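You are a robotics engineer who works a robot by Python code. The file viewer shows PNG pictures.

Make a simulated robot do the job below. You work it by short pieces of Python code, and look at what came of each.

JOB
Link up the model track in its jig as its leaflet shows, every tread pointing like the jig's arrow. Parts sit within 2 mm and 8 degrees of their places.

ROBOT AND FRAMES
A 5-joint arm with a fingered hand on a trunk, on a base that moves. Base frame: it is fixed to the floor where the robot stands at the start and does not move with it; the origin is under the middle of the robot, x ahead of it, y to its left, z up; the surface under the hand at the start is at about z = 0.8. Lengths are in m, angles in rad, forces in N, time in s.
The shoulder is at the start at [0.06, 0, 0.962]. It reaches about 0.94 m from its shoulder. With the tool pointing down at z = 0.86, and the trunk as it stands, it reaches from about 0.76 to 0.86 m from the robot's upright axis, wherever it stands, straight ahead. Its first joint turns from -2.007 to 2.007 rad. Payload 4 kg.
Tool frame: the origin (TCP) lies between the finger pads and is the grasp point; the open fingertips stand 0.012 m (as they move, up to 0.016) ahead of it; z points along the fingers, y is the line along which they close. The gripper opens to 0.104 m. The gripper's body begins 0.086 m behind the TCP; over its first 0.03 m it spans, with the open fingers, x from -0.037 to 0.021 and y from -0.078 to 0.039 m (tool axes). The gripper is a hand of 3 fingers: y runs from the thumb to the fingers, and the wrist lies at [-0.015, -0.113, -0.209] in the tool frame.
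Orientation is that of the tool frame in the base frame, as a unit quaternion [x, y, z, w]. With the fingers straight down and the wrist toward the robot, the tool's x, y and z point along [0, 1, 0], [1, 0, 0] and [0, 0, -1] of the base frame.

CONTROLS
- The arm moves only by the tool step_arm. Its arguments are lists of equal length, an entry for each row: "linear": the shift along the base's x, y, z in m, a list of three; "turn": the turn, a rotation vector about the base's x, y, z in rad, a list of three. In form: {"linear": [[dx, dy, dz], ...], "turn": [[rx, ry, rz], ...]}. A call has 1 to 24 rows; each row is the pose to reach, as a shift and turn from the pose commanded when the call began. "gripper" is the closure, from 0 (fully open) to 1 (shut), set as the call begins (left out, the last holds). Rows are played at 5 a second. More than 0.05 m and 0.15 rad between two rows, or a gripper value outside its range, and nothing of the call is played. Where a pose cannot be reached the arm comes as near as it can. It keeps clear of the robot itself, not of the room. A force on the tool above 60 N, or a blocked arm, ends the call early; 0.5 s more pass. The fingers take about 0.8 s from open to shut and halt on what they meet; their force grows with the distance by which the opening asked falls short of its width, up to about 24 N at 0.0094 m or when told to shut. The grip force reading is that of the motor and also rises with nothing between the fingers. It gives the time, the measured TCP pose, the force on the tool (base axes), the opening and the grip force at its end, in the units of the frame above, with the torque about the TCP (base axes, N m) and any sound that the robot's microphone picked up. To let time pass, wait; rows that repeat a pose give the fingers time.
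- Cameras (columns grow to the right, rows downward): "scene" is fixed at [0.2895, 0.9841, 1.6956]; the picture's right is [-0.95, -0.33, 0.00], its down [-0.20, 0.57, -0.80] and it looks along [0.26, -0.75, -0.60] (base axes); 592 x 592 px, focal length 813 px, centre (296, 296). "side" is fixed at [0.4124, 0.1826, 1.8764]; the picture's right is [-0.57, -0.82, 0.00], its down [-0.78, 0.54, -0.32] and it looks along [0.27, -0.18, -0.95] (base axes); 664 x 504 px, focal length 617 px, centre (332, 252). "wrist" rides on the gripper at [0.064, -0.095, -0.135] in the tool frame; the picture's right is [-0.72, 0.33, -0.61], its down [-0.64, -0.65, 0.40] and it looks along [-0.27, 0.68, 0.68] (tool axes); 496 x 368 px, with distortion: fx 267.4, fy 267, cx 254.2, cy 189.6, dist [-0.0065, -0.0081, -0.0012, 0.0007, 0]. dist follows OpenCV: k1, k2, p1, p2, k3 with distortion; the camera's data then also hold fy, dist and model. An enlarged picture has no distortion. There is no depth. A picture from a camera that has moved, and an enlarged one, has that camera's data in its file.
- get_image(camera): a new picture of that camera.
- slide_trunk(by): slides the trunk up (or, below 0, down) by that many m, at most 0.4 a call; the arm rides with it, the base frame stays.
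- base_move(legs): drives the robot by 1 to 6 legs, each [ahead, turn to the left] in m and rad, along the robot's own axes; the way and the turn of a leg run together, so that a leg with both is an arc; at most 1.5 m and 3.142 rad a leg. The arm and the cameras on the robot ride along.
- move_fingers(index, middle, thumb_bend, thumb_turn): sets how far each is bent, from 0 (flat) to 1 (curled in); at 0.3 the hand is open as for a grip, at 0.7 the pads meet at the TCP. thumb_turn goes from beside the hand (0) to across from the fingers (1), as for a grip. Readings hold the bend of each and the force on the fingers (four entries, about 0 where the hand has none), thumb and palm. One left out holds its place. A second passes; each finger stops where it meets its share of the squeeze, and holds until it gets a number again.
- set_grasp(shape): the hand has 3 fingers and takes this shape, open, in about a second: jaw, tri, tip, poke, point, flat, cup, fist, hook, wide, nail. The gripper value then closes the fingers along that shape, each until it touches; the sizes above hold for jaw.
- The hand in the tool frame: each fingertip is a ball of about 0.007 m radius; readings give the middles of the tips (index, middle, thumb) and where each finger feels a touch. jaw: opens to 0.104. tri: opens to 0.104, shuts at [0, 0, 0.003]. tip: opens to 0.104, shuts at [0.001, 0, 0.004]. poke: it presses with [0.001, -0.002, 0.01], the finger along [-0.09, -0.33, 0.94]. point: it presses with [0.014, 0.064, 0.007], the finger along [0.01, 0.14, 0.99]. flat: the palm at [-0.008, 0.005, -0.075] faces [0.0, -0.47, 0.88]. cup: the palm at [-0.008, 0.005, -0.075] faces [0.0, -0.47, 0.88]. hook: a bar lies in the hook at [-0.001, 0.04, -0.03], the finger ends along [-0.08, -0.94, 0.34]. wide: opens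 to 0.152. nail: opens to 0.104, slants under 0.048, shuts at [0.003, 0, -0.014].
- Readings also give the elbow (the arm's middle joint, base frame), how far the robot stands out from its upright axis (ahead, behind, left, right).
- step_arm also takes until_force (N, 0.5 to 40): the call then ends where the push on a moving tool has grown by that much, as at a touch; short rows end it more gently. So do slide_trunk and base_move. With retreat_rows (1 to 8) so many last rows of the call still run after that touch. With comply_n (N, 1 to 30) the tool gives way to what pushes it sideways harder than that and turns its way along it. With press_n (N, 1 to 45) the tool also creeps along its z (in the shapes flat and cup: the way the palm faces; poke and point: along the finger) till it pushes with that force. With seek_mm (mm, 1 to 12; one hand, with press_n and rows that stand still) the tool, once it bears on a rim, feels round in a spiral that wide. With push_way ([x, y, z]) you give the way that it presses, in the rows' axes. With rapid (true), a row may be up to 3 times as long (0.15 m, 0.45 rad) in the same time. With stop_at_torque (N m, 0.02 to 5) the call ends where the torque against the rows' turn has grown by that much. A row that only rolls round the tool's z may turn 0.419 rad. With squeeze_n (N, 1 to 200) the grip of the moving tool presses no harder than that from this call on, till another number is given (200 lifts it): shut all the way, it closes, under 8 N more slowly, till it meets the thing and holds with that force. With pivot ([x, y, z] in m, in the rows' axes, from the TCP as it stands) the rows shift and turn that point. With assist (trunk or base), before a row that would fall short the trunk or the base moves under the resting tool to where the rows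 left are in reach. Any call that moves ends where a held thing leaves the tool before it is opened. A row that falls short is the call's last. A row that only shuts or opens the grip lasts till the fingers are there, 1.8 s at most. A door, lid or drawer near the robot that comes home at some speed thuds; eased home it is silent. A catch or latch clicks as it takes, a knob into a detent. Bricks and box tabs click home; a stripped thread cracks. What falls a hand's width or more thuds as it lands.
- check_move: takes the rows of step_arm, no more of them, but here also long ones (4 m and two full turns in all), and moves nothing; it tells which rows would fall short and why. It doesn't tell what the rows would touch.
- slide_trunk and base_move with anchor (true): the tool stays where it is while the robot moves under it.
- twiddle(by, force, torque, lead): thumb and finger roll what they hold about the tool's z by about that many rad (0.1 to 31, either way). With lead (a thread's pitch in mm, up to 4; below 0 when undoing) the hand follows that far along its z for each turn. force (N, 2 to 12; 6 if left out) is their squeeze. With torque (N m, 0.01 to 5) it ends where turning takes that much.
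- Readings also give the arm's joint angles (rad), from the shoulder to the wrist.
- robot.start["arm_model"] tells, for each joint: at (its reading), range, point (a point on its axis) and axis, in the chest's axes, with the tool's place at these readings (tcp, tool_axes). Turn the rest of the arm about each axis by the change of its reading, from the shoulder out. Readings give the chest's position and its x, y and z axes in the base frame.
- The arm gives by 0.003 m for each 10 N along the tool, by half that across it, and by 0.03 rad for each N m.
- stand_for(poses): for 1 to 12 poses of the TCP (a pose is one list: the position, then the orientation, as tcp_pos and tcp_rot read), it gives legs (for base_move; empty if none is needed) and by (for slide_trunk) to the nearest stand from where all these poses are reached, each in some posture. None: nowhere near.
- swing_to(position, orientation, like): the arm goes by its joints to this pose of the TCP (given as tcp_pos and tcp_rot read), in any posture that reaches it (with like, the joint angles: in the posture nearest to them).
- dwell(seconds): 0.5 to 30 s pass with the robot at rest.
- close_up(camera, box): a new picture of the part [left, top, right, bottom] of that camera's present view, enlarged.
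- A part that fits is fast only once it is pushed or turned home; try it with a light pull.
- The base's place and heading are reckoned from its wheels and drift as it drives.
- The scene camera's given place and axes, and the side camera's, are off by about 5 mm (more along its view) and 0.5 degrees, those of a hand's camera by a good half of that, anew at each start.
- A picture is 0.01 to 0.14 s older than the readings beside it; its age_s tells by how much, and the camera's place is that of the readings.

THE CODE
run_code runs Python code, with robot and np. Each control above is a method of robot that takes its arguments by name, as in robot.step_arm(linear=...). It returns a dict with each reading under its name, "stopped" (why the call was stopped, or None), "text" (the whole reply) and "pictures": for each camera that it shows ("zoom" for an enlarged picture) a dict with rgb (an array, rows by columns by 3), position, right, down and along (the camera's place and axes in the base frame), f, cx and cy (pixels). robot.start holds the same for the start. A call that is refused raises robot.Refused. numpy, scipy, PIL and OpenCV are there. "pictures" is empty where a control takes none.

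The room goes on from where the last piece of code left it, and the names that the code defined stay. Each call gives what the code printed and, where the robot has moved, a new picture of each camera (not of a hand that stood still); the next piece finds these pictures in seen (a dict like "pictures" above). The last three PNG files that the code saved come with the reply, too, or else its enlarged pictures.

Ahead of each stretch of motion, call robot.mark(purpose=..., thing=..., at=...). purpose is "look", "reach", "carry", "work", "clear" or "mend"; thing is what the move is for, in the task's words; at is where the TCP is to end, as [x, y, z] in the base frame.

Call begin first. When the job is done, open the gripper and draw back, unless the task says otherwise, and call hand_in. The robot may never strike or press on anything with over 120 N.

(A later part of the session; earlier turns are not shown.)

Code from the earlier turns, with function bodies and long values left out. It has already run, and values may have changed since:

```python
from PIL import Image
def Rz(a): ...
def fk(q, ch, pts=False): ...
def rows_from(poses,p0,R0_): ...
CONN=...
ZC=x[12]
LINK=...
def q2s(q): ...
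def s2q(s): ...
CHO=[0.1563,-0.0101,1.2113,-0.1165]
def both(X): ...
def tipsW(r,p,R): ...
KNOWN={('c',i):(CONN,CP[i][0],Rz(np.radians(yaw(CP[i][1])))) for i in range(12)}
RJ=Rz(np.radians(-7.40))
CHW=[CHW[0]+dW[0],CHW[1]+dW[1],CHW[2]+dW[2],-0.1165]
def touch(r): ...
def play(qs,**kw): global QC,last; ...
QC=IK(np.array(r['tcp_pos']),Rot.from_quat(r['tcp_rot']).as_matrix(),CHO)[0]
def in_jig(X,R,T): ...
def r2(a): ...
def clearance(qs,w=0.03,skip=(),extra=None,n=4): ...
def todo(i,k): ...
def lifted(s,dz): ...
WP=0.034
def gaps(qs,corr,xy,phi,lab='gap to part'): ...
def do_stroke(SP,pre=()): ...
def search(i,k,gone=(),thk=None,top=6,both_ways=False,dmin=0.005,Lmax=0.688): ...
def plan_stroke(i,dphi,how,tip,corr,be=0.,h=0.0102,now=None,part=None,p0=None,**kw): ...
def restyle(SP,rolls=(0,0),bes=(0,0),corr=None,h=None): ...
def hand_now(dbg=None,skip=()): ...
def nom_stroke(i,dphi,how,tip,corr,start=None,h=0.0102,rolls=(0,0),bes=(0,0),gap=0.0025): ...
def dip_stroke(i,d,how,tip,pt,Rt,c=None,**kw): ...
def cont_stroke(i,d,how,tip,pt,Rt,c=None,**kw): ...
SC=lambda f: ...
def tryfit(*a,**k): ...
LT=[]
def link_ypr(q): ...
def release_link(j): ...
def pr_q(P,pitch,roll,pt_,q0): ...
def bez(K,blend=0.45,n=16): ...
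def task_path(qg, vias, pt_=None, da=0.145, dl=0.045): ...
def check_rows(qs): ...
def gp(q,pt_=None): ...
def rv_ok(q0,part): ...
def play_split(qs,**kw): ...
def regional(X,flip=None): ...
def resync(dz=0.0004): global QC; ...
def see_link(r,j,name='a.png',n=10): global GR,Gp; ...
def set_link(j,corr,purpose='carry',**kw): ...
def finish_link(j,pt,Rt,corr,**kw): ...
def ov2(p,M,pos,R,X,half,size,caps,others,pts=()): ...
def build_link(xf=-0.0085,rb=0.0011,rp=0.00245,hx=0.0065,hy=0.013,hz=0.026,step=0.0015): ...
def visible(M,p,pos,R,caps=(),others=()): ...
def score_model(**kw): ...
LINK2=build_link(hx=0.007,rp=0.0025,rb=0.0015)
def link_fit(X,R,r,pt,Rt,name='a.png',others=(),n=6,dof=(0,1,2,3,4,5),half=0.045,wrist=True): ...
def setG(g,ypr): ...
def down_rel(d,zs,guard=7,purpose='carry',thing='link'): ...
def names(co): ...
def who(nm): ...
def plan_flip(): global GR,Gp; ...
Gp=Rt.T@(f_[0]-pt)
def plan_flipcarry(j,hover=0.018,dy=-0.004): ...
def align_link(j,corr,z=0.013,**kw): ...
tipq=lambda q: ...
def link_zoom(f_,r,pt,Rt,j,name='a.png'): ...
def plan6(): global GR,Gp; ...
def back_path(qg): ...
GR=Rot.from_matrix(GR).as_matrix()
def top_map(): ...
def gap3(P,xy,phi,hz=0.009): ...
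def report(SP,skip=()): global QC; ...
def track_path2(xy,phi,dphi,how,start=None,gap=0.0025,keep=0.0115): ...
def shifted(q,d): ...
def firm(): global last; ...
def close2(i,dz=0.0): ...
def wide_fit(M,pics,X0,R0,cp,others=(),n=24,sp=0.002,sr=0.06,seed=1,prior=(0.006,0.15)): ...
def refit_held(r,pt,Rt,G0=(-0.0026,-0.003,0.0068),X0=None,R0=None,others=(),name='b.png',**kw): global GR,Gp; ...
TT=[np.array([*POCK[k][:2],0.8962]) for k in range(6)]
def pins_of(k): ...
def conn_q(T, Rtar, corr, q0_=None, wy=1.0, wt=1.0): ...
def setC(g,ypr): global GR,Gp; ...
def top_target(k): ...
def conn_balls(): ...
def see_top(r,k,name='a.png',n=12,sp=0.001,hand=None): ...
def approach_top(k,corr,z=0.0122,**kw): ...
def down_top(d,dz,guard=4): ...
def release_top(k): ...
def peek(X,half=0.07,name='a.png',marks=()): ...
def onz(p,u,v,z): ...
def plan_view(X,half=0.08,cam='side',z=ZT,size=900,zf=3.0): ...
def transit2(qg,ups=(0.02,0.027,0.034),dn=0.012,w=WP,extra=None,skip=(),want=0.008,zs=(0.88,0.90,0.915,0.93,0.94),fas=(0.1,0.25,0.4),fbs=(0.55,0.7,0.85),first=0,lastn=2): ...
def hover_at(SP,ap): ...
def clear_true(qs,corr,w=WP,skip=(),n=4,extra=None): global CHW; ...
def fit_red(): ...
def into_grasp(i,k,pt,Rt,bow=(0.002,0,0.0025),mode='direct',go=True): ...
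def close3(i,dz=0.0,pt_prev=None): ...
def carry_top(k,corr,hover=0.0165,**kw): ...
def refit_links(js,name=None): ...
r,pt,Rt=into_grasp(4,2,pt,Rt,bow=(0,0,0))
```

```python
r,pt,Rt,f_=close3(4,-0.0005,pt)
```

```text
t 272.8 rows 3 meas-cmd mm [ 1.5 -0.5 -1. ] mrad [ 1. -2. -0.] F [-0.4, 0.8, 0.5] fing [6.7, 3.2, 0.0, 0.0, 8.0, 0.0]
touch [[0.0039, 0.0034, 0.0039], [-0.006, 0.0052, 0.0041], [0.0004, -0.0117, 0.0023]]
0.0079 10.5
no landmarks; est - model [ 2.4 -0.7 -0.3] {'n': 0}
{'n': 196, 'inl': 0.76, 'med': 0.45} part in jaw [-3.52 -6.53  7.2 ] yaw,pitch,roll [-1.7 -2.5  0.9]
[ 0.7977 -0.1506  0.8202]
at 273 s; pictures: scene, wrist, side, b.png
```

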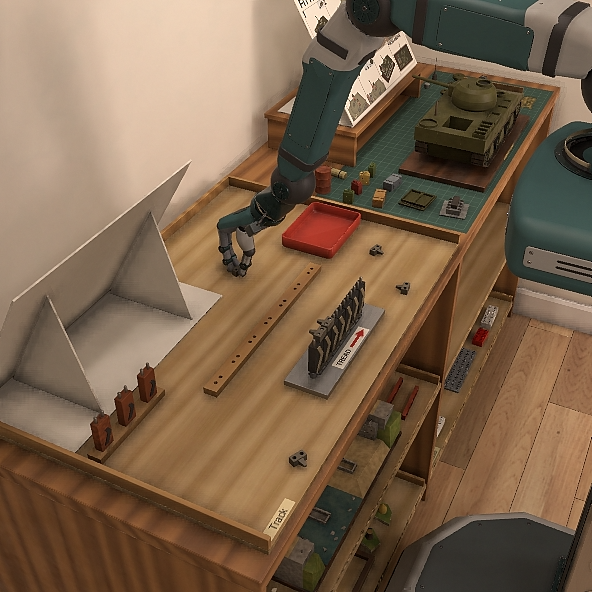

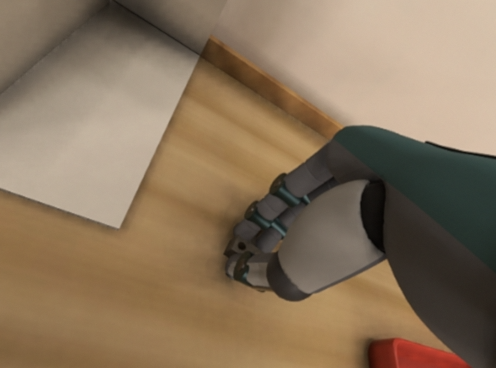

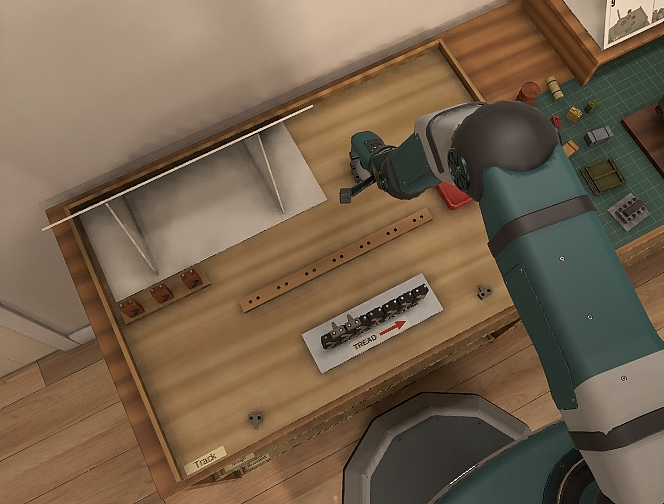

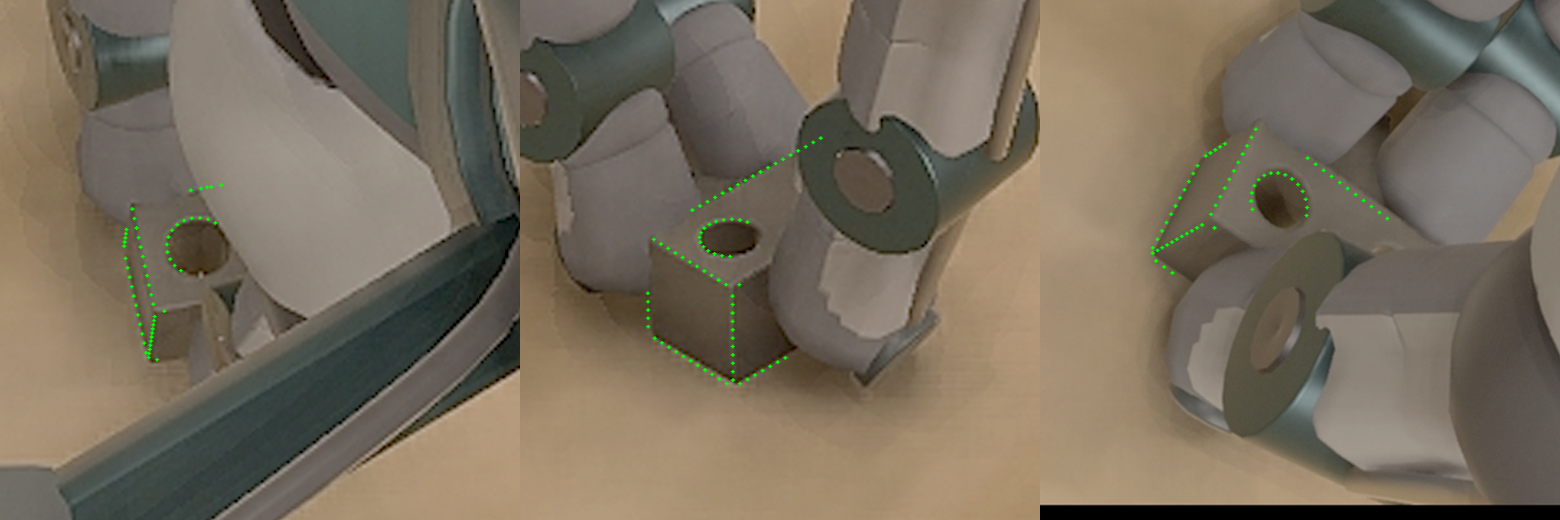

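```python
C4=KNOWN.pop(('c',4))
robot.mark(purpose='carry',thing='connector',at=(TT[2]+[0,0,0.02]).tolist())
r=play([shifted(QC,np.array([0,0,0.003])),shifted(QC,np.array([-0.001,0,0.010]))]);touch(r);print(r['grip_width'])
pt,Rt=hand_now();f_=refit_held(r,pt,Rt,X0=pt+Rt@Gp,R0=Rt@GR,n=12,sp=0.0012,sr=0.05);print(f_[0],((tipsW(r,pt,Rt)-f_[0])@f_[1]*1000).round(1))
qs,res=carry_top(2,np.array([0.0034,0.0002,-0.0005]))
```

```text
t 273.6 rows 2 meas-cmd mm [-0.3 -1.4 -0.1] mrad [ 1. -2.  0.] F [-0.6, 0.7, 0.4] fing [7.5, 2.9, 0.0, 0.0, 9.3, 0.0]
touch [[0.0047, 0.0016, 0.0039], [-0.0089, 0.0026, 0.0029], [-0.0008, -0.0112, 0.0024]]
0.0062
no landmarks; est - model [ 1.1 -1.6  0.4] {'n': 0}
{'n': 213, 'inl': 0.79, 'med': 0.32} part in jaw [-3.21 -6.01  5.75] yaw,pitch,roll [-1.  -0.5 -0.3]
[ 0.7965 -0.1511  0.831 ] [[ 12.3   9.7   2.9]
 [ 12.8  -8.9   2.1]
 [-10.5   1.7   3.6]]
ypr at place [ 1.1 -0.1 -1.2] target yaw 1.9 [-0.14  1.    2.44 -0.94  0.14]
transit (0.02, 0.9, 0.45, 0.85) mid clearance 11.2 rows 11
clearance [(('L', 2), 4.5, 11), (('L', 3), 4.7, 11), (('t', 1), 7.5, 11), ('table', 16.9, 1), (('L', 1), 17.7, 11), (('L', 4), 18.5, 11)] of 11
[[0.795, -0.149, 0.846], [0.777, -0.13, 0.861], [0.749, -0.104, 0.878], [0.719, -0.079, 0.894], [0.686, -0.055, 0.906], [0.651, -0.034, 0.911], [0.615, -0.015, 0.915], [0.588, -0.003, 0.918], [0.571, 0.004, 0.92], [0.561, 0.008, 0.92], [0.56, 0.008, 0.913]]
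at 274 s; pictures: scene, wrist, side, b.png
```

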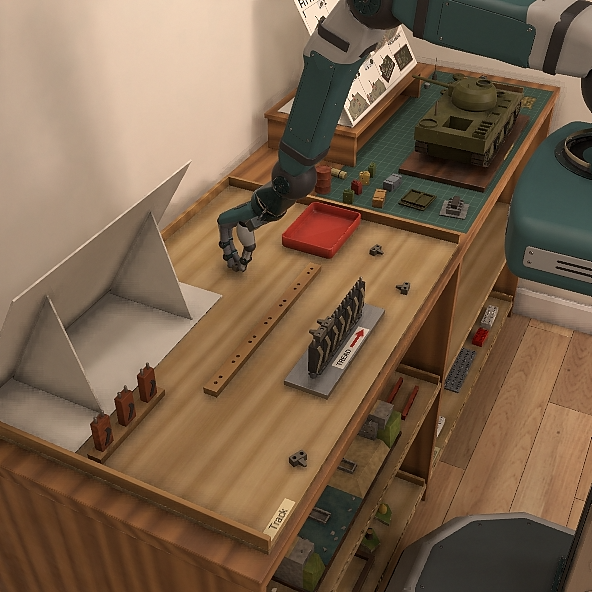

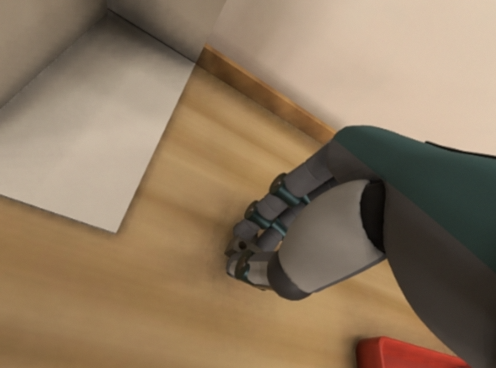

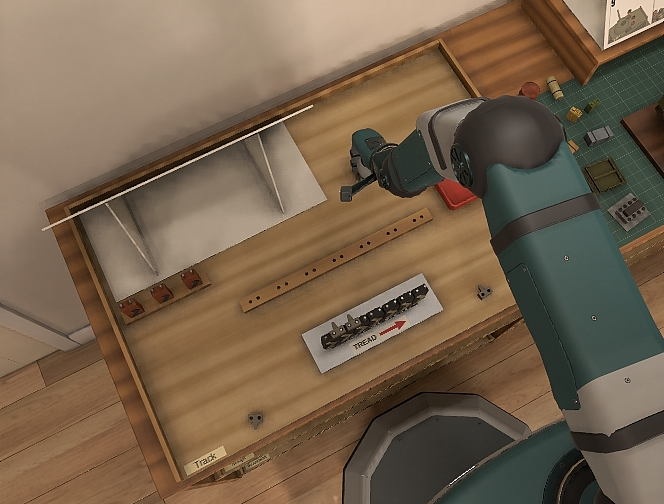

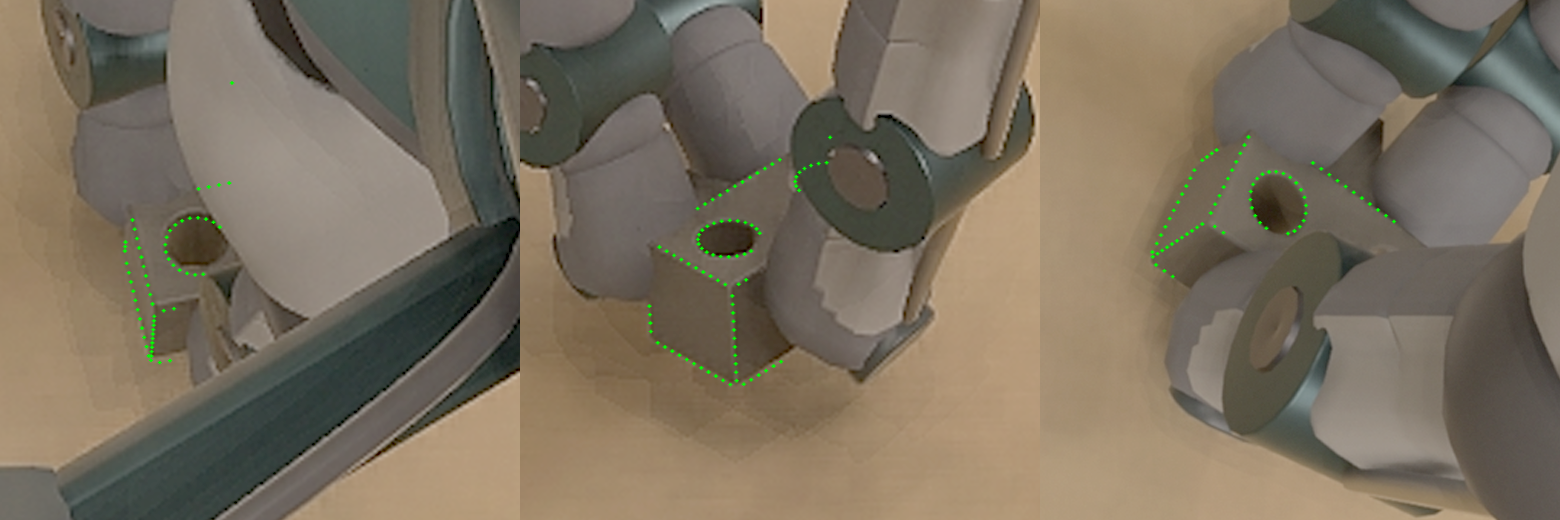

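```python
robot.mark(purpose='carry',thing='connector',at=fk(qs[-1],CHW)[0].tolist())
r=play(qs);touch(r);pt,Rt,f_,D=see_top(r,2)
```

```text
t 276.2 rows 11 meas-cmd mm [-0.9 -2.3  1.3] mrad [-3. -2.  0.] F [-0.9, -0.3, 0.5] fing [9.8, 2.8, 0.0, 0.0, 9.8, 0.0]
touch [[0.0048, 0.0023, 0.0031], [-0.0068, 0.0042, 0.0034], [0.001, -0.0105, 0.0034]]
hand - model mm [ 2.6 -1.1  0.4] - est [ 0.7  0.1 -0.3] mrad [-5. -2.  1.] {'n': 3263.0, 'inl': 0.78, 'med': 0.43, 'used': [('t', 0), ('L', 6), ('j', 0.05), ('L', 2), ('j', -0.05)]}
{'n': 231, 'inl': 0.89, 'med': 0.3} part in jaw [-2.1  -6.6   5.51] yaw,pitch,roll [-1.4  0.8  1. ]
  hole mouths from pin tips (x,y,z mm) [[-1.2, 0.2, 6.8], [-1.6, -0.7, 6.8]] ypr [ 0.8  1.  -0.1]
at 276 s; pictures: scene, wrist, side, a.png
```

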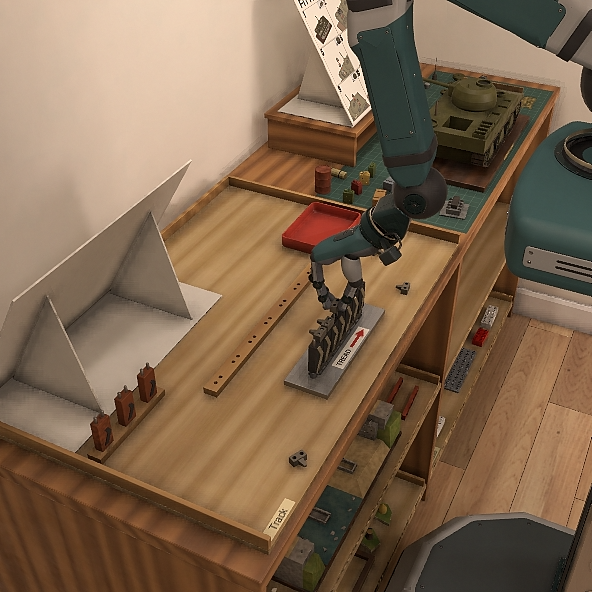

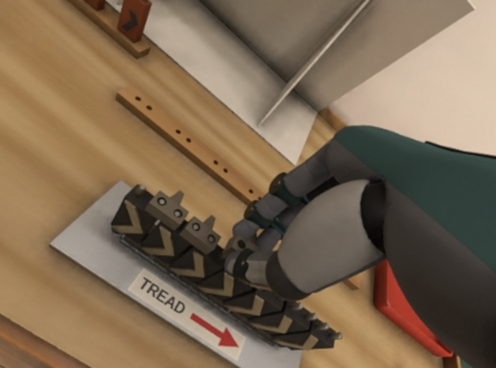

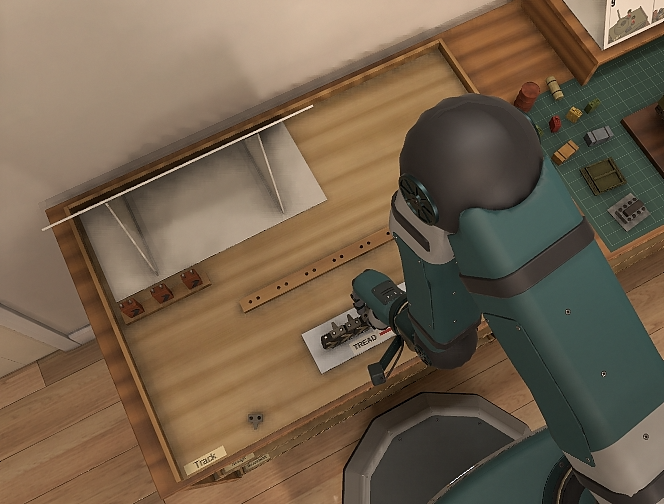

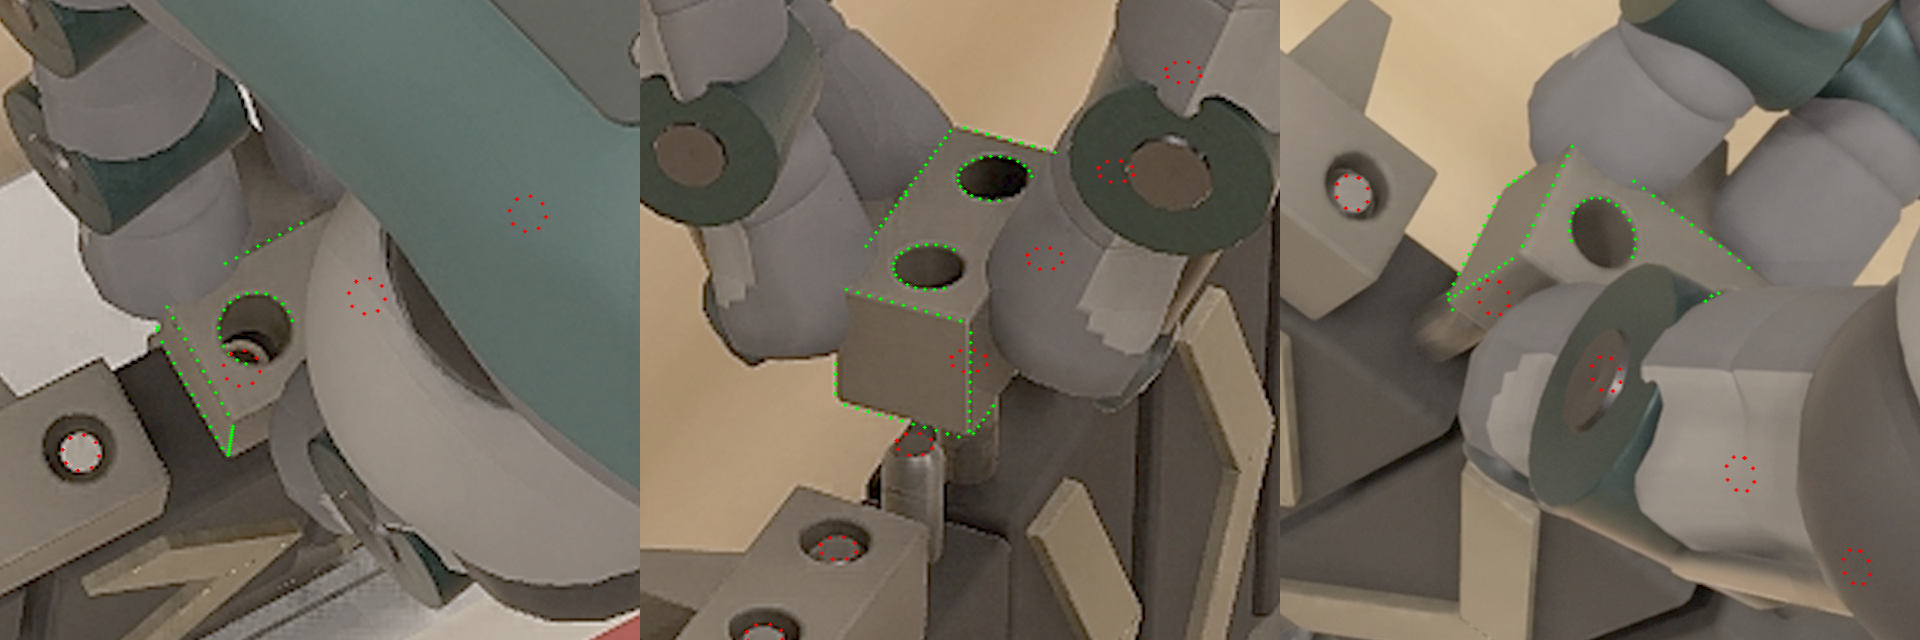

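```python
r,pt,Rt,f_,D=approach_top(2,np.array([0.003,-0.0008,-0.0001]))
```

```text
ypr [ 1.7 -0.  -0.3] dq [ -1.  28.  -7. -41. -18.]
t 276.9 rows 2 meas-cmd mm [ 0.5 -1.2  0.2] mrad [ 1. -1. -4.] F [0.2, 0.2, 1.2] fing [9.9, 2.8, 0.0, 0.0, 9.8, 0.0]
hand - model mm [ 3.  -0.4  0.3] - est [-0.4  0.   0.1] mrad [-2.  2. -2.] {'n': 3384.0, 'inl': 0.77, 'med': 0.45, 'used': [('t', 0), ('L', 6), ('j', 0.05), ('L', 2), ('j', -0.05)]}
{'n': 239, 'inl': 0.84, 'med': 0.2} part in jaw [-1.96 -6.76  4.98] yaw,pitch,roll [-1.8  1.8  0.8]
  hole mouths from pin tips (x,y,z mm) [[-0.2, 0.9, 2.2], [-0.5, -0.1, 2.3]] ypr [ 1.1  1.1 -0.6]
at 277 s; pictures: scene, wrist, side, a.png
```

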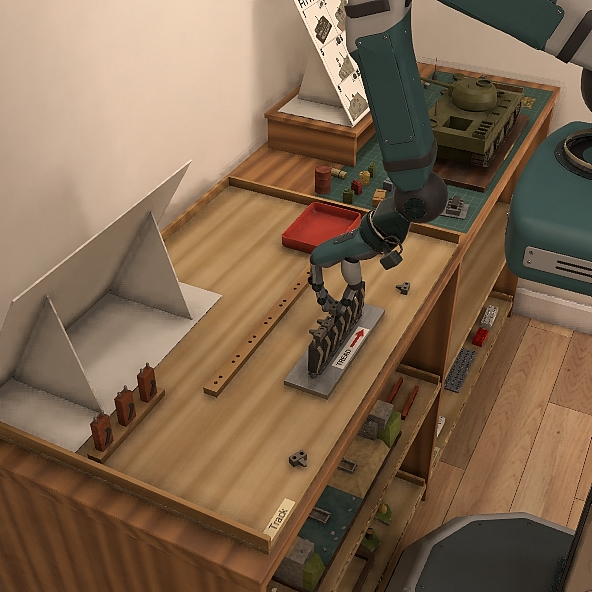

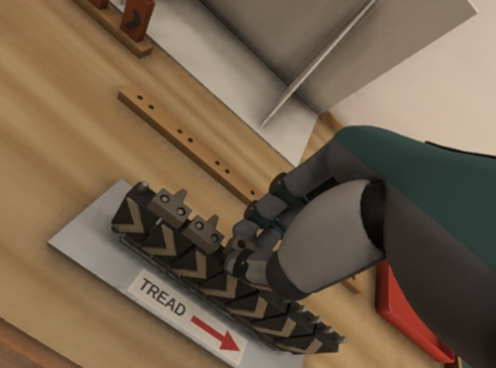

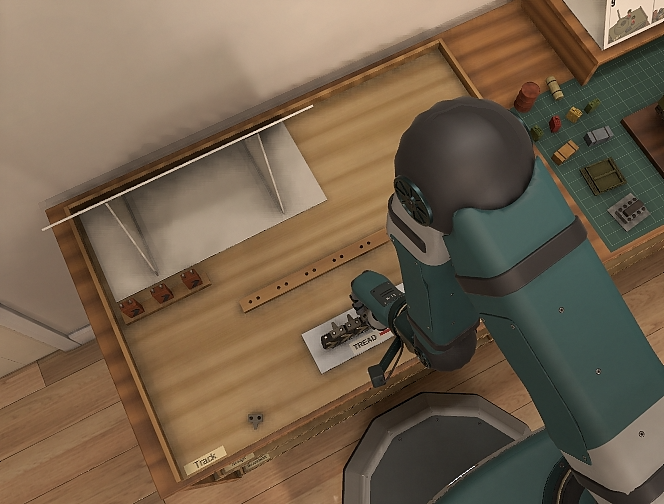

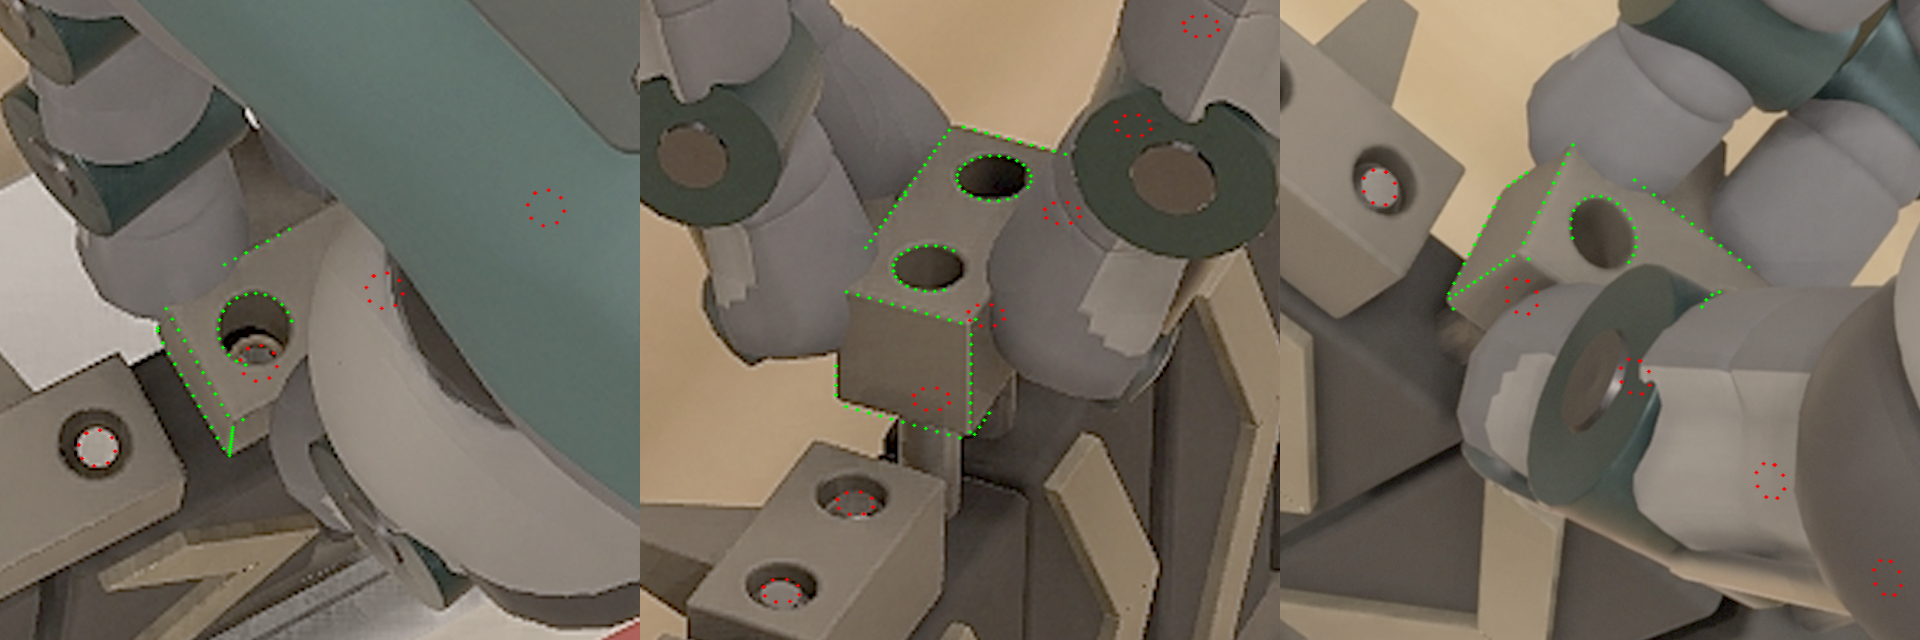

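```python
def down_top(d,dz,guard=4,z0=0.0):
    z1=z0+0.003;zs=np.r_[-z1*0.45,-z1,np.linspace(-z1,-dz,4)[1:]];qs=[shifted(QC,RJ@np.array([d[0],d[1],0])+[0,0,z]) for z in zs]
    r=play(qs,until_force=guard);touch(r)
    if r['stopped']: resync()
    return r
r=down_top((0.0003,-0.0005),0.0122,z0=0.0015);pt,Rt,f_,D=see_top(r,2,name='b.png')
if D[:,2].max()<-8: r,pt,Rt=release_top(2)
```

```text
t 278.3 rows 5 meas-cmd mm [-0.  -1.5 -0.5] mrad [-2. -1. -2.] F [-0.3, -0.5, 1.9] fing [9.6, 2.9, 0.0, 0.1, 9.6, 0.1]
touch [[0.0044, 0.0017, 0.004], [-0.0073, 0.0042, 0.0048], [0.0008, -0.0115, 0.0039]]
hand - model mm [ 3.1 -1.2 -0.4] - est [-0.2 -0.1  0. ] mrad [ 0. -1.  1.] {'n': 3153.0, 'inl': 0.66, 'med': 0.53, 'used': [('t', 0), ('L', 6), ('j', 0.05), ('L', 2), ('j', 0.1)]}
{'n': 236, 'inl': 0.8, 'med': 0.38} part in jaw [-2.   -6.48  5.56] yaw,pitch,roll [-1.6  0.8  1.1]
  hole mouths from pin tips (x,y,z mm) [[0.7, -0.2, -11.3], [0.5, -1.2, -11.3]] ypr [ 1.4 -0.1 -0.2]
t 279.8 rows 1 meas-cmd mm [-0.  -1.3 -0.4] mrad [-2. -1. -2.] F [0.2, 0.6, -0.3] fing [0.0, 0.0, 0.0, 0.0, 0.1, 0.1]
hand - model mm [ 3.2 -0.6 -0.2] - est [-0.2 -0.   0.1] mrad [-2.  1. -1.] {'n': 3107.0, 'inl': 0.64, 'med': 0.57, 'used': [('t', 0), ('L', 6), ('j', 0.05), ('L', 2), ('j', 0.1)]}
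{'n': 472, 'inl': 0.92, 'med': 0.28} off target (jig axes) mm [ 0.35 -0.14 -0.39] ypr [ 2.6 -0.2 -0. ]
at 280 s; pictures: scene, wrist, side, b.png, a.png
```

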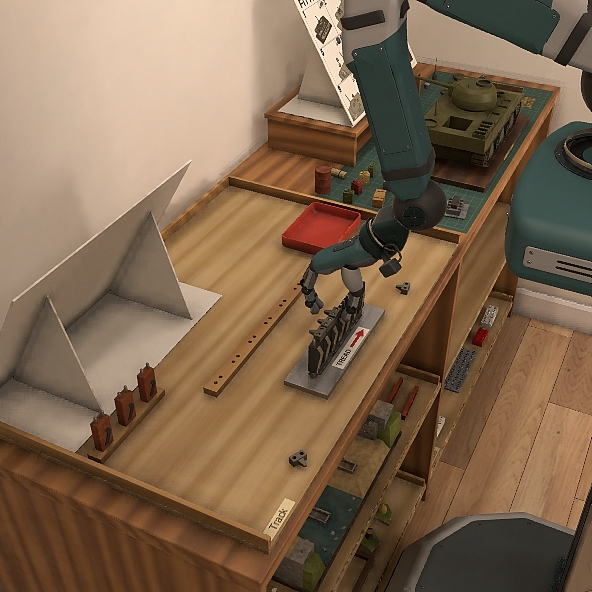

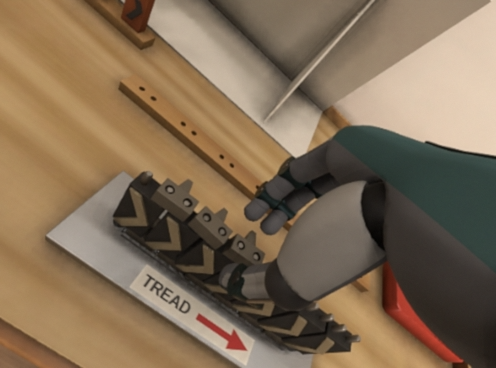

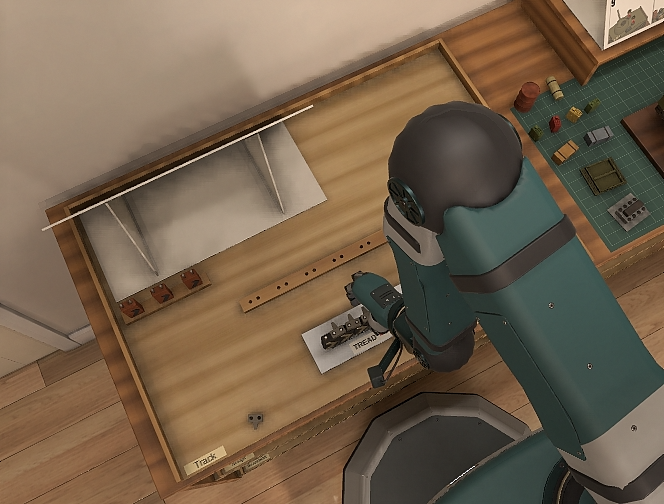

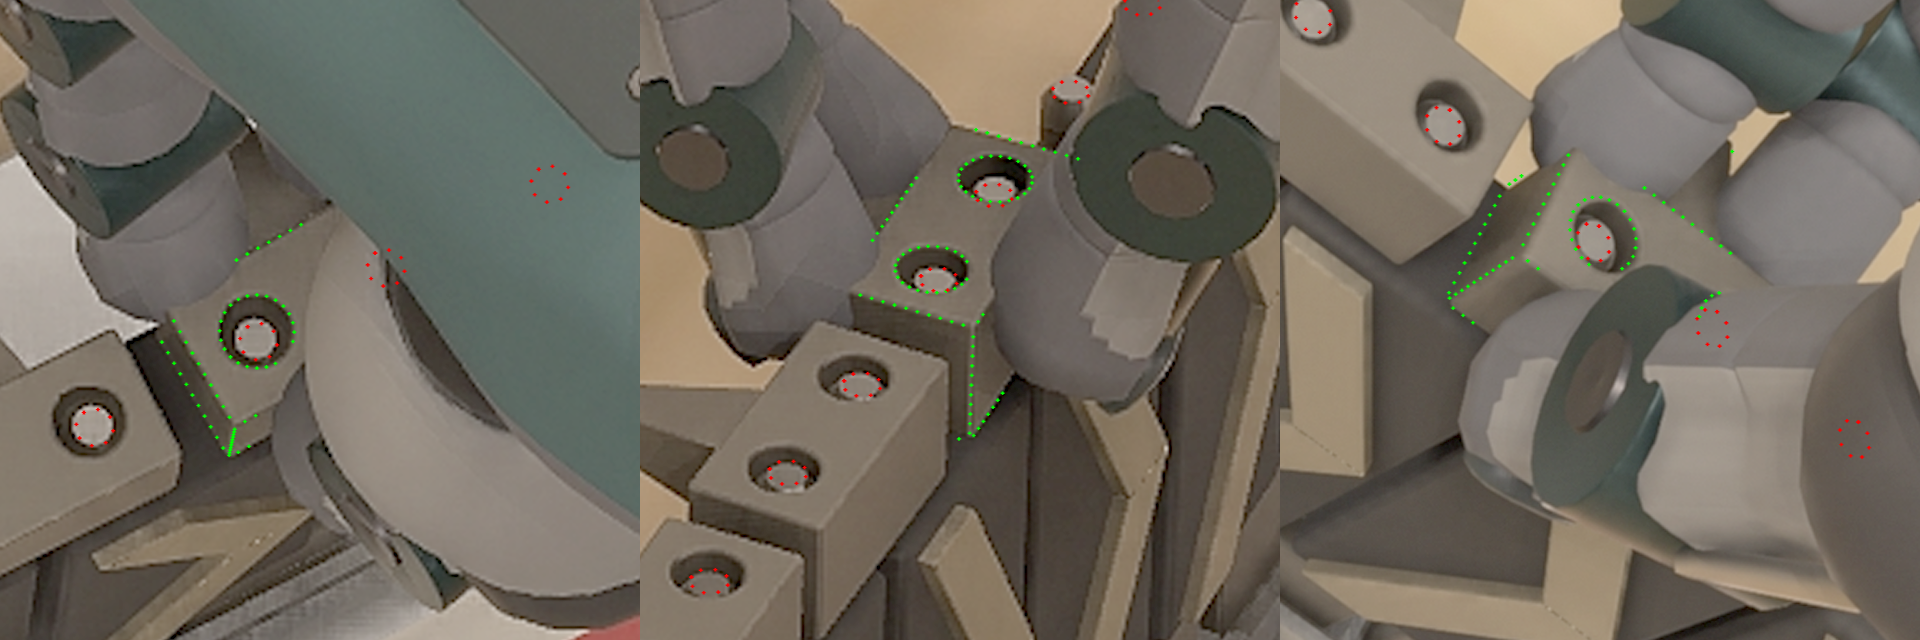

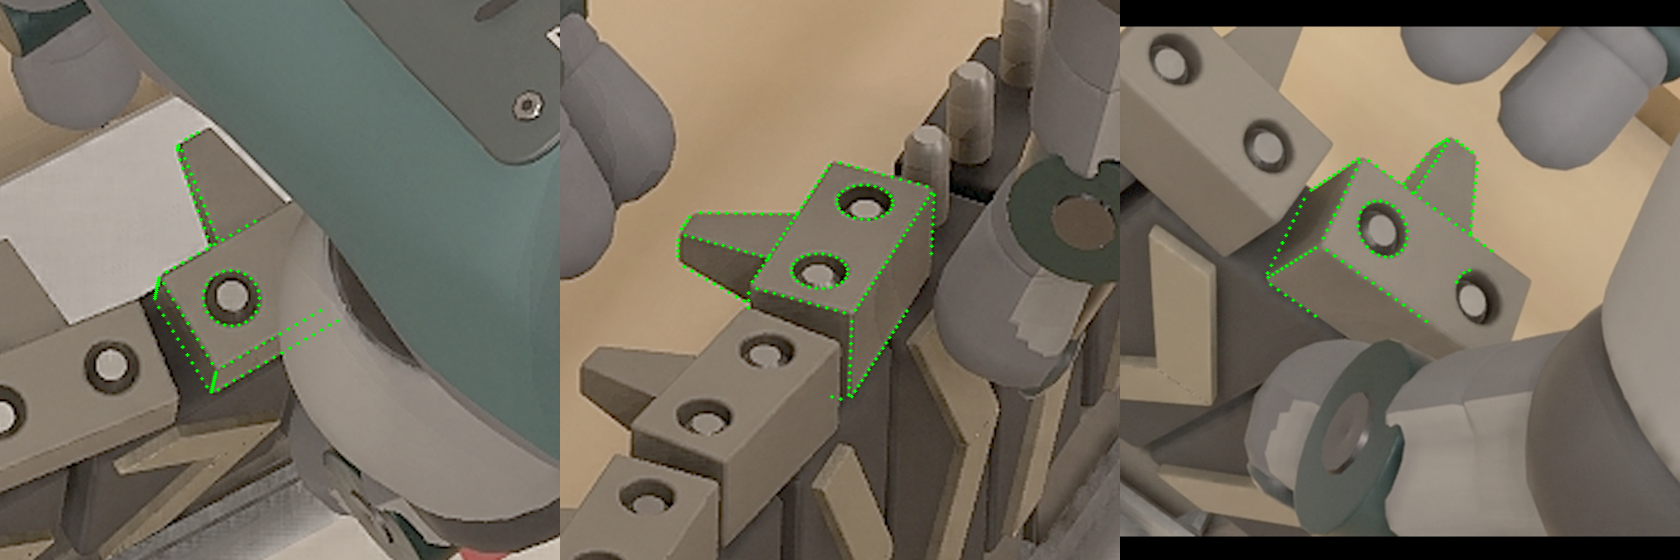

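```python
search(11,3,top=3)
c11=regional(KNOWN[('c',11)][1],flip=False)[:3];print(c11*1000)
SP=nom_stroke(11,np.radians(-115),'front','t',c11);report(SP);print(SP['W'][::20].round(3).tolist())
SP=nom_stroke(11,np.radians(-58),'front','t',c11)
qh=s2q(lifted(q2s(SP['qs'][0]),0.014));ap=transit2(qh);res=clearance(ap,WP,n=6);g_=gaps(ap[-4:]+SP['qs'][:1],c11,SP['X'],SP['phi0'])
print([gp(q).round(3).tolist() for q in ap],qh.round(2))
Image.fromarray(plan_view(KNOWN[('c',11)][1],half=0.11,zf=2.5)).save('a.png')
```

```text
conn 11 gone () turn -115
   0.089 [('horn', 'm', -115)] 11.9 self0 0.44 [0.57  0.241]
   0.095 [('front', 't', -115)] 11.1 self0 0.454 [0.54  0.291]
   0.11 [('horn', 't', -115)] 17.5 self0 0.47 [0.57  0.241]
[ 3.6602  0.2135 -0.4322]
len 84.1 turn -108.8 +- 16.5 ends [0.5353 0.2929] ball in part [-13.   10.4] +- [10.5  5.6]
   i [24.8, 23.7, 22.5, 21.2, 20.4, 19.6, 18.8, 17.3, 15.8, 14.4, 13.7, 13.3, 13.6, 13.7, 11.8, 10.2, 9.3, 9.0, 9.6, 10.4, 11.3, 12.6, 14.3, 16.3, 18.5, 20.9]
   m [33.6, 31.9, 30.1, 28.3, 26.7, 25.0, 23.8, 22.5, 21.7, 20.9, 20.1, 18.6, 17.2, 15.8, 15.0, 14.5, 14.8, 15.1, 13.3, 11.6, 10.7, 10.3, 10.6, 11.4, 12.2, 13.2]
   turn [-1, -6, -10, -15, -20, -24, -29, -33, -38, -42, -47, -51, -56, -60, -65, -69, -74, -78, -83, -87, -92, -97, -101, -106, -110, -115]
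clearance [('table', 2.1, 13), (('L', 0), 96.5, 1), ('jig', 99.8, 1), (('t', 0), 108.6, 1), (('L', 1), 118.3, 1)] of 13
[[0.55, 0.23], [0.539, 0.235], [0.528, 0.241], [0.52, 0.249], [0.515, 0.26], [0.513, 0.272], [0.515, 0.284], [0.52, 0.295]]
len 43.8 turn -57.6 +- 3.1 ends [0.5267 0.2691] ball in part [-13.   10.1] +- [0.3 2. ]
transit (0.027, 0.915, 0.1, 0.55) mid clearance 10.9 rows 10
clearance [(('t', 2), 3.4, 1), (('t', 1), 5.3, 1), (('L', 2), 5.5, 1), (('L', 3), 6.1, 1), (('c', 11), 6.7, 10), (('L', 0), 10.9, 4)] of 10
gap to part {'t': np.float64(2.3), 'i': np.float64(27.2), 'm': np.float64(36.5)}
[[0.567, 0.008, 0.915], [0.574, 0.032, 0.924], [0.583, 0.075, 0.921], [0.586, 0.117, 0.917], [0.585, 0.157, 0.901], [0.58, 0.193, 0.88], [0.574, 0.22, 0.864], [0.57, 0.236, 0.854], [0.568, 0.242, 0.846], [0.568, 0.242, 0.838]] [-0.72  1.22  2.05 -0.77 -0.  ]
at 280 s; pictures: a.png
```

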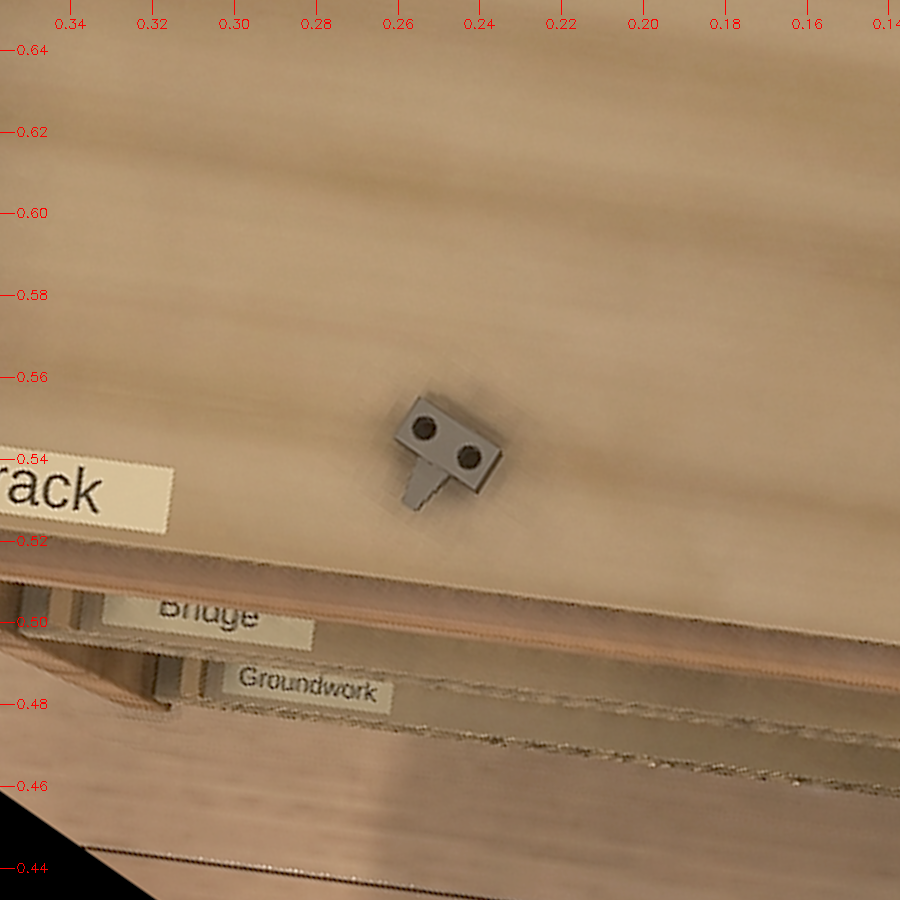

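```python
SP=plan_stroke(11,np.radians(-65),'horn','m',c11,p0=[0.0182,0.0125]);report(SP);print(SP['W'][::max(1,len(SP['W'])//6)].round(3).tolist())
SPn=nom_stroke(11,np.radians(-115),'horn','m',c11);report(SPn)
qh=s2q(lifted(q2s(SP['qs'][0]),0.014));ap=transit2(qh);res=clearance(ap,WP,n=6);g_=gaps(ap[-4:]+SP['qs'][:1],c11,SP['X'],SP['phi0'])
print([gp(q).round(3).tolist() for q in ap],qh.round(2))
```

```text
stroke len 46.1 mm, turn -64.8 +- 2.0 (min -67 max -61) shift [-13.  -16.7] +- [0.4 1.3] start [18.2 12.5] heading [-97.  -7. -30.]
other tips {'t': 30.3, 'i': 9.8} ends at [0.5623 0.2542] 82.3 ball in part [[16.0, 9.0], [16.0, 10.0], [18.0, 9.0], [20.0, 9.0]]
   t [48.2, 46.8, 45.6, 44.5, 43.5, 42.6, 41.8, 40.9, 40.0, 38.9, 37.5, 35.8, 33.8, 31.7]
   i [9.8, 9.9, 10.0, 10.3, 10.7, 11.4, 12.1, 13.0, 13.7, 14.5, 15.1, 15.8, 16.3, 16.8]
   turn [0, -5, -11, -16, -21, -26, -31, -36, -41, -46, -51, -55, -60, -65]
clearance [('table', 3.0, 2), ('jig', 116.7, 1), (('L', 0), 124.4, 7), (('t', 0), 136.1, 1), (('L', 1), 142.3, 1)] of 7
[[0.52, 0.247], [0.525, 0.252], [0.53, 0.258], [0.536, 0.263], [0.542, 0.268], [0.548, 0.272], [0.555, 0.274]]
len 75.8 turn -113.7 +- 5.3 ends [0.573  0.2445] ball in part [17.5  9.2] +- [3.5 2.9]
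   t [47.9, 46.6, 45.5, 44.5, 43.3, 42.3, 41.2, 40.1, 39.0, 37.6, 35.8, 33.8, 31.7, 29.7, 27.9, 26.1, 24.6, 23.1, 22.0, 21.0, 20.5, 20.1]
   i [10.1, 10.4, 10.9, 11.8, 12.3, 13.0, 13.5, 14.2, 14.6, 15.1, 15.5, 16.0, 16.3, 16.7, 16.6, 15.9, 15.0, 14.3, 13.3, 12.5, 11.5, 10.7]
   turn [-1, -7, -13, -18, -23, -29, -34, -39, -45, -50, -56, -61, -66, -72, -77, -82, -88, -93, -99, -104, -110, -115]
clearance [('table', 3.0, 3), (('L', 0), 107.2, 11), ('jig', 109.8, 11), (('t', 0), 119.3, 11), (('L', 1), 128.8, 11)] of 11
transit (0.027, 0.915, 0.1, 0.55) mid clearance 11.0 rows 10
clearance [(('t', 2), 3.6, 1), (('t', 1), 5.4, 1), (('L', 2), 5.6, 1), (('c', 11), 5.7, 10), (('L', 3), 6.2, 1), (('t', 0), 11.0, 3)] of 10
gap to part {'t': np.float64(50.9), 'i': np.float64(11.0), 'm': np.float64(3.1)}
[[0.567, 0.008, 0.915], [0.567, 0.036, 0.924], [0.562, 0.077, 0.921], [0.552, 0.119, 0.919], [0.538, 0.158, 0.905], [0.521, 0.193, 0.883], [0.507, 0.217, 0.866], [0.496, 0.232, 0.856], [0.492, 0.238, 0.847], [0.492, 0.238, 0.839]] [-0.83  1.24  2.21 -0.95 -0.  ]
at 280 s; pictures: none, as the robot has not moved
```

```python
def can(qs):
    p0,Rr=fk(QC,CHO);lin,turn=rows_from([fk(q,CHO) for q in qs[:24]],p0,Rr);t=robot.check_move(linear=lin,turn=turn)['text'];print(t[:300]);return t
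t_=can(ap+SP['qs'])
if 'short' not in t_ or 'no row' in t_.lower(): r,pt,Rt=hover_at(SP,ap)
```

```text
every row is in reach
fingertips at the last pose, as now bent (base frame): [[0.544, 0.287, 0.82], [0.555, 0.275, 0.82], [0.509, 0.251, 0.821]]
t 282.3 rows 10 meas-cmd mm [ 2.4 -1.8 -0.5] mrad [-0. -0. -4.] F [0.0, -0.1, -0.2] fing [0.1, 0.0, 0.0, 0.1, 0.0, 0.0]
no landmarks; est - model [ 5.8 -0.6 -0.5] {'n': 0}
fixed {'n': 218, 'inl': 0.87, 'med': 0.34} 146.7 wrist {'n': 59, 'inl': 0.95, 'med': 0.31} 146.9 diff [0.6 1.5 0. ] shape
conn 11 [0.5422 0.2472 0.8201] yaw 146.7 {'n': 264, 'inl': 0.9, 'med': 0.34} | off guess [-0.1 -0.1] -0.4 corr [ 6.3  0.9 -0.5]
tips in part {'t': [41.5, 54.4, 25.1], 'i': [33.2, 5.7, 23.8], 'm': [16.1, 10.6, 24.2]}
tip corr [ 6.4  0.7 -0.5]
at 282 s; pictures: scene, wrist, side, a.png
```

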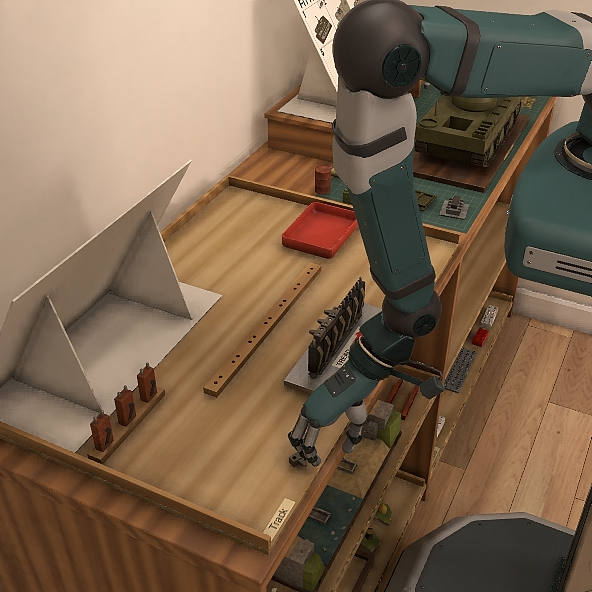

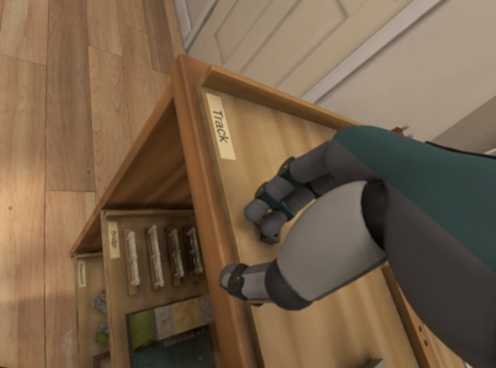

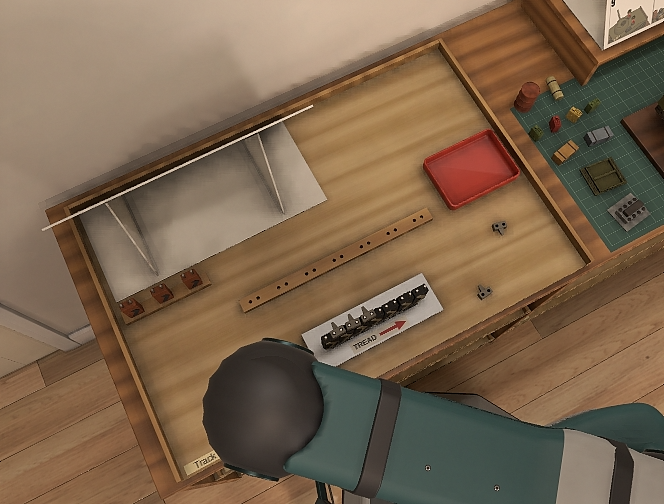

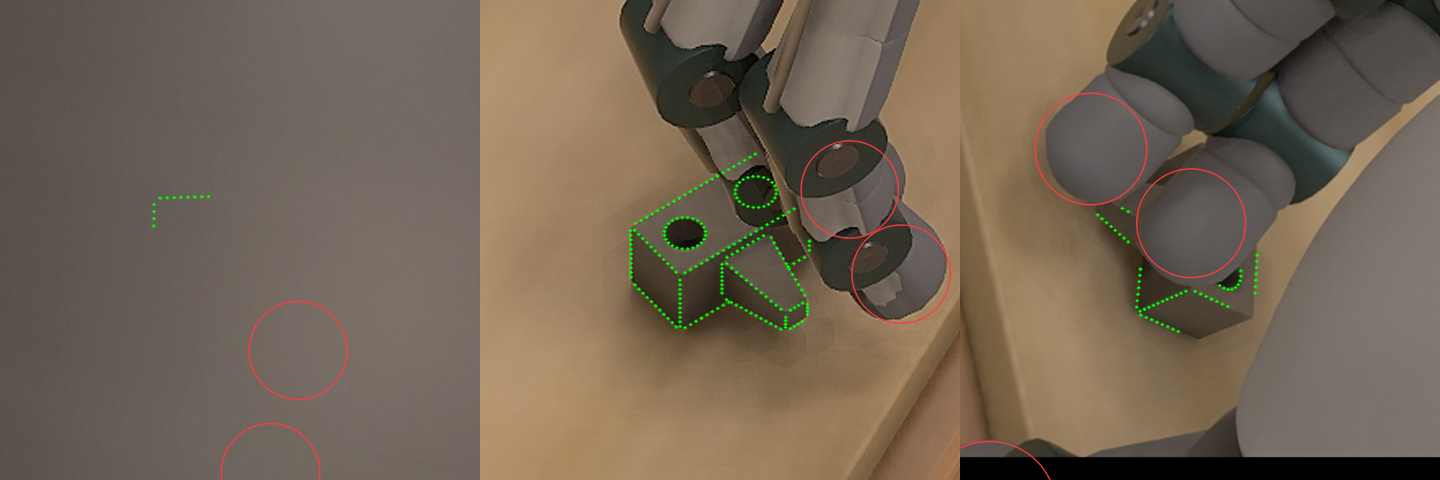

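```python
c11=np.array([0.0058,0.0006,-0.0005])
SP=restyle(SP,corr=c11);pre=[s2q(lifted(q2s(SP['qs'][0]),0.007)),SP['qs'][0]]
gaps([QC]+pre,c11,SP['X'],SP['phi0']);res=clear_true(pre+SP['qs'][1:],c11,skip=[('c',11)]);assert res[0][1][0]>0.001
r,pt,Rt=do_stroke(SP,pre);todo(11,3)
```

```text
gap to part {'t': np.float64(50.4), 'i': np.float64(11.0), 'm': np.float64(3.1)}
clearance [('table', 2.6, 4), ('jig', 113.8, 2), (('L', 0), 122.4, 9), (('t', 0), 133.3, 2)] of 9
t 284.4 rows 9 meas-cmd mm [ 0.6 -0.1 -0.8] mrad [-4.  2. -1.] F [0.6, -1.1, -0.6] fing [0.1, 0.0, 0.0, 0.0, 0.0, 0.1]
no landmarks; est - model [ 3.8  0.6 -0.7] {'n': 0}
fixed {'n': 113, 'inl': 0.95, 'med': 0.21} 96.7 wrist {'n': 23, 'inl': 1.0, 'med': 0.18} 96.3 diff [1.1 1.3 0. ] holes
conn 11 [0.5548 0.2486 0.8201] yaw 96.7 {'n': 113, 'inl': 0.95, 'med': 0.21} | off guess [-7.5 -5.7] 14.4 corr [ 3.8  0.6 -0.7]
tips in part {'t': [8.2, 45.4, 11.0], 'i': [40.3, 7.8, 9.6], 'm': [25.5, -2.2, 9.9]}
turned -50.4 of -64.8 tip off plan [-2.  -0.1 -0.3]
left to turn -65.1
at 284 s; pictures: scene, wrist, side, a.png
```

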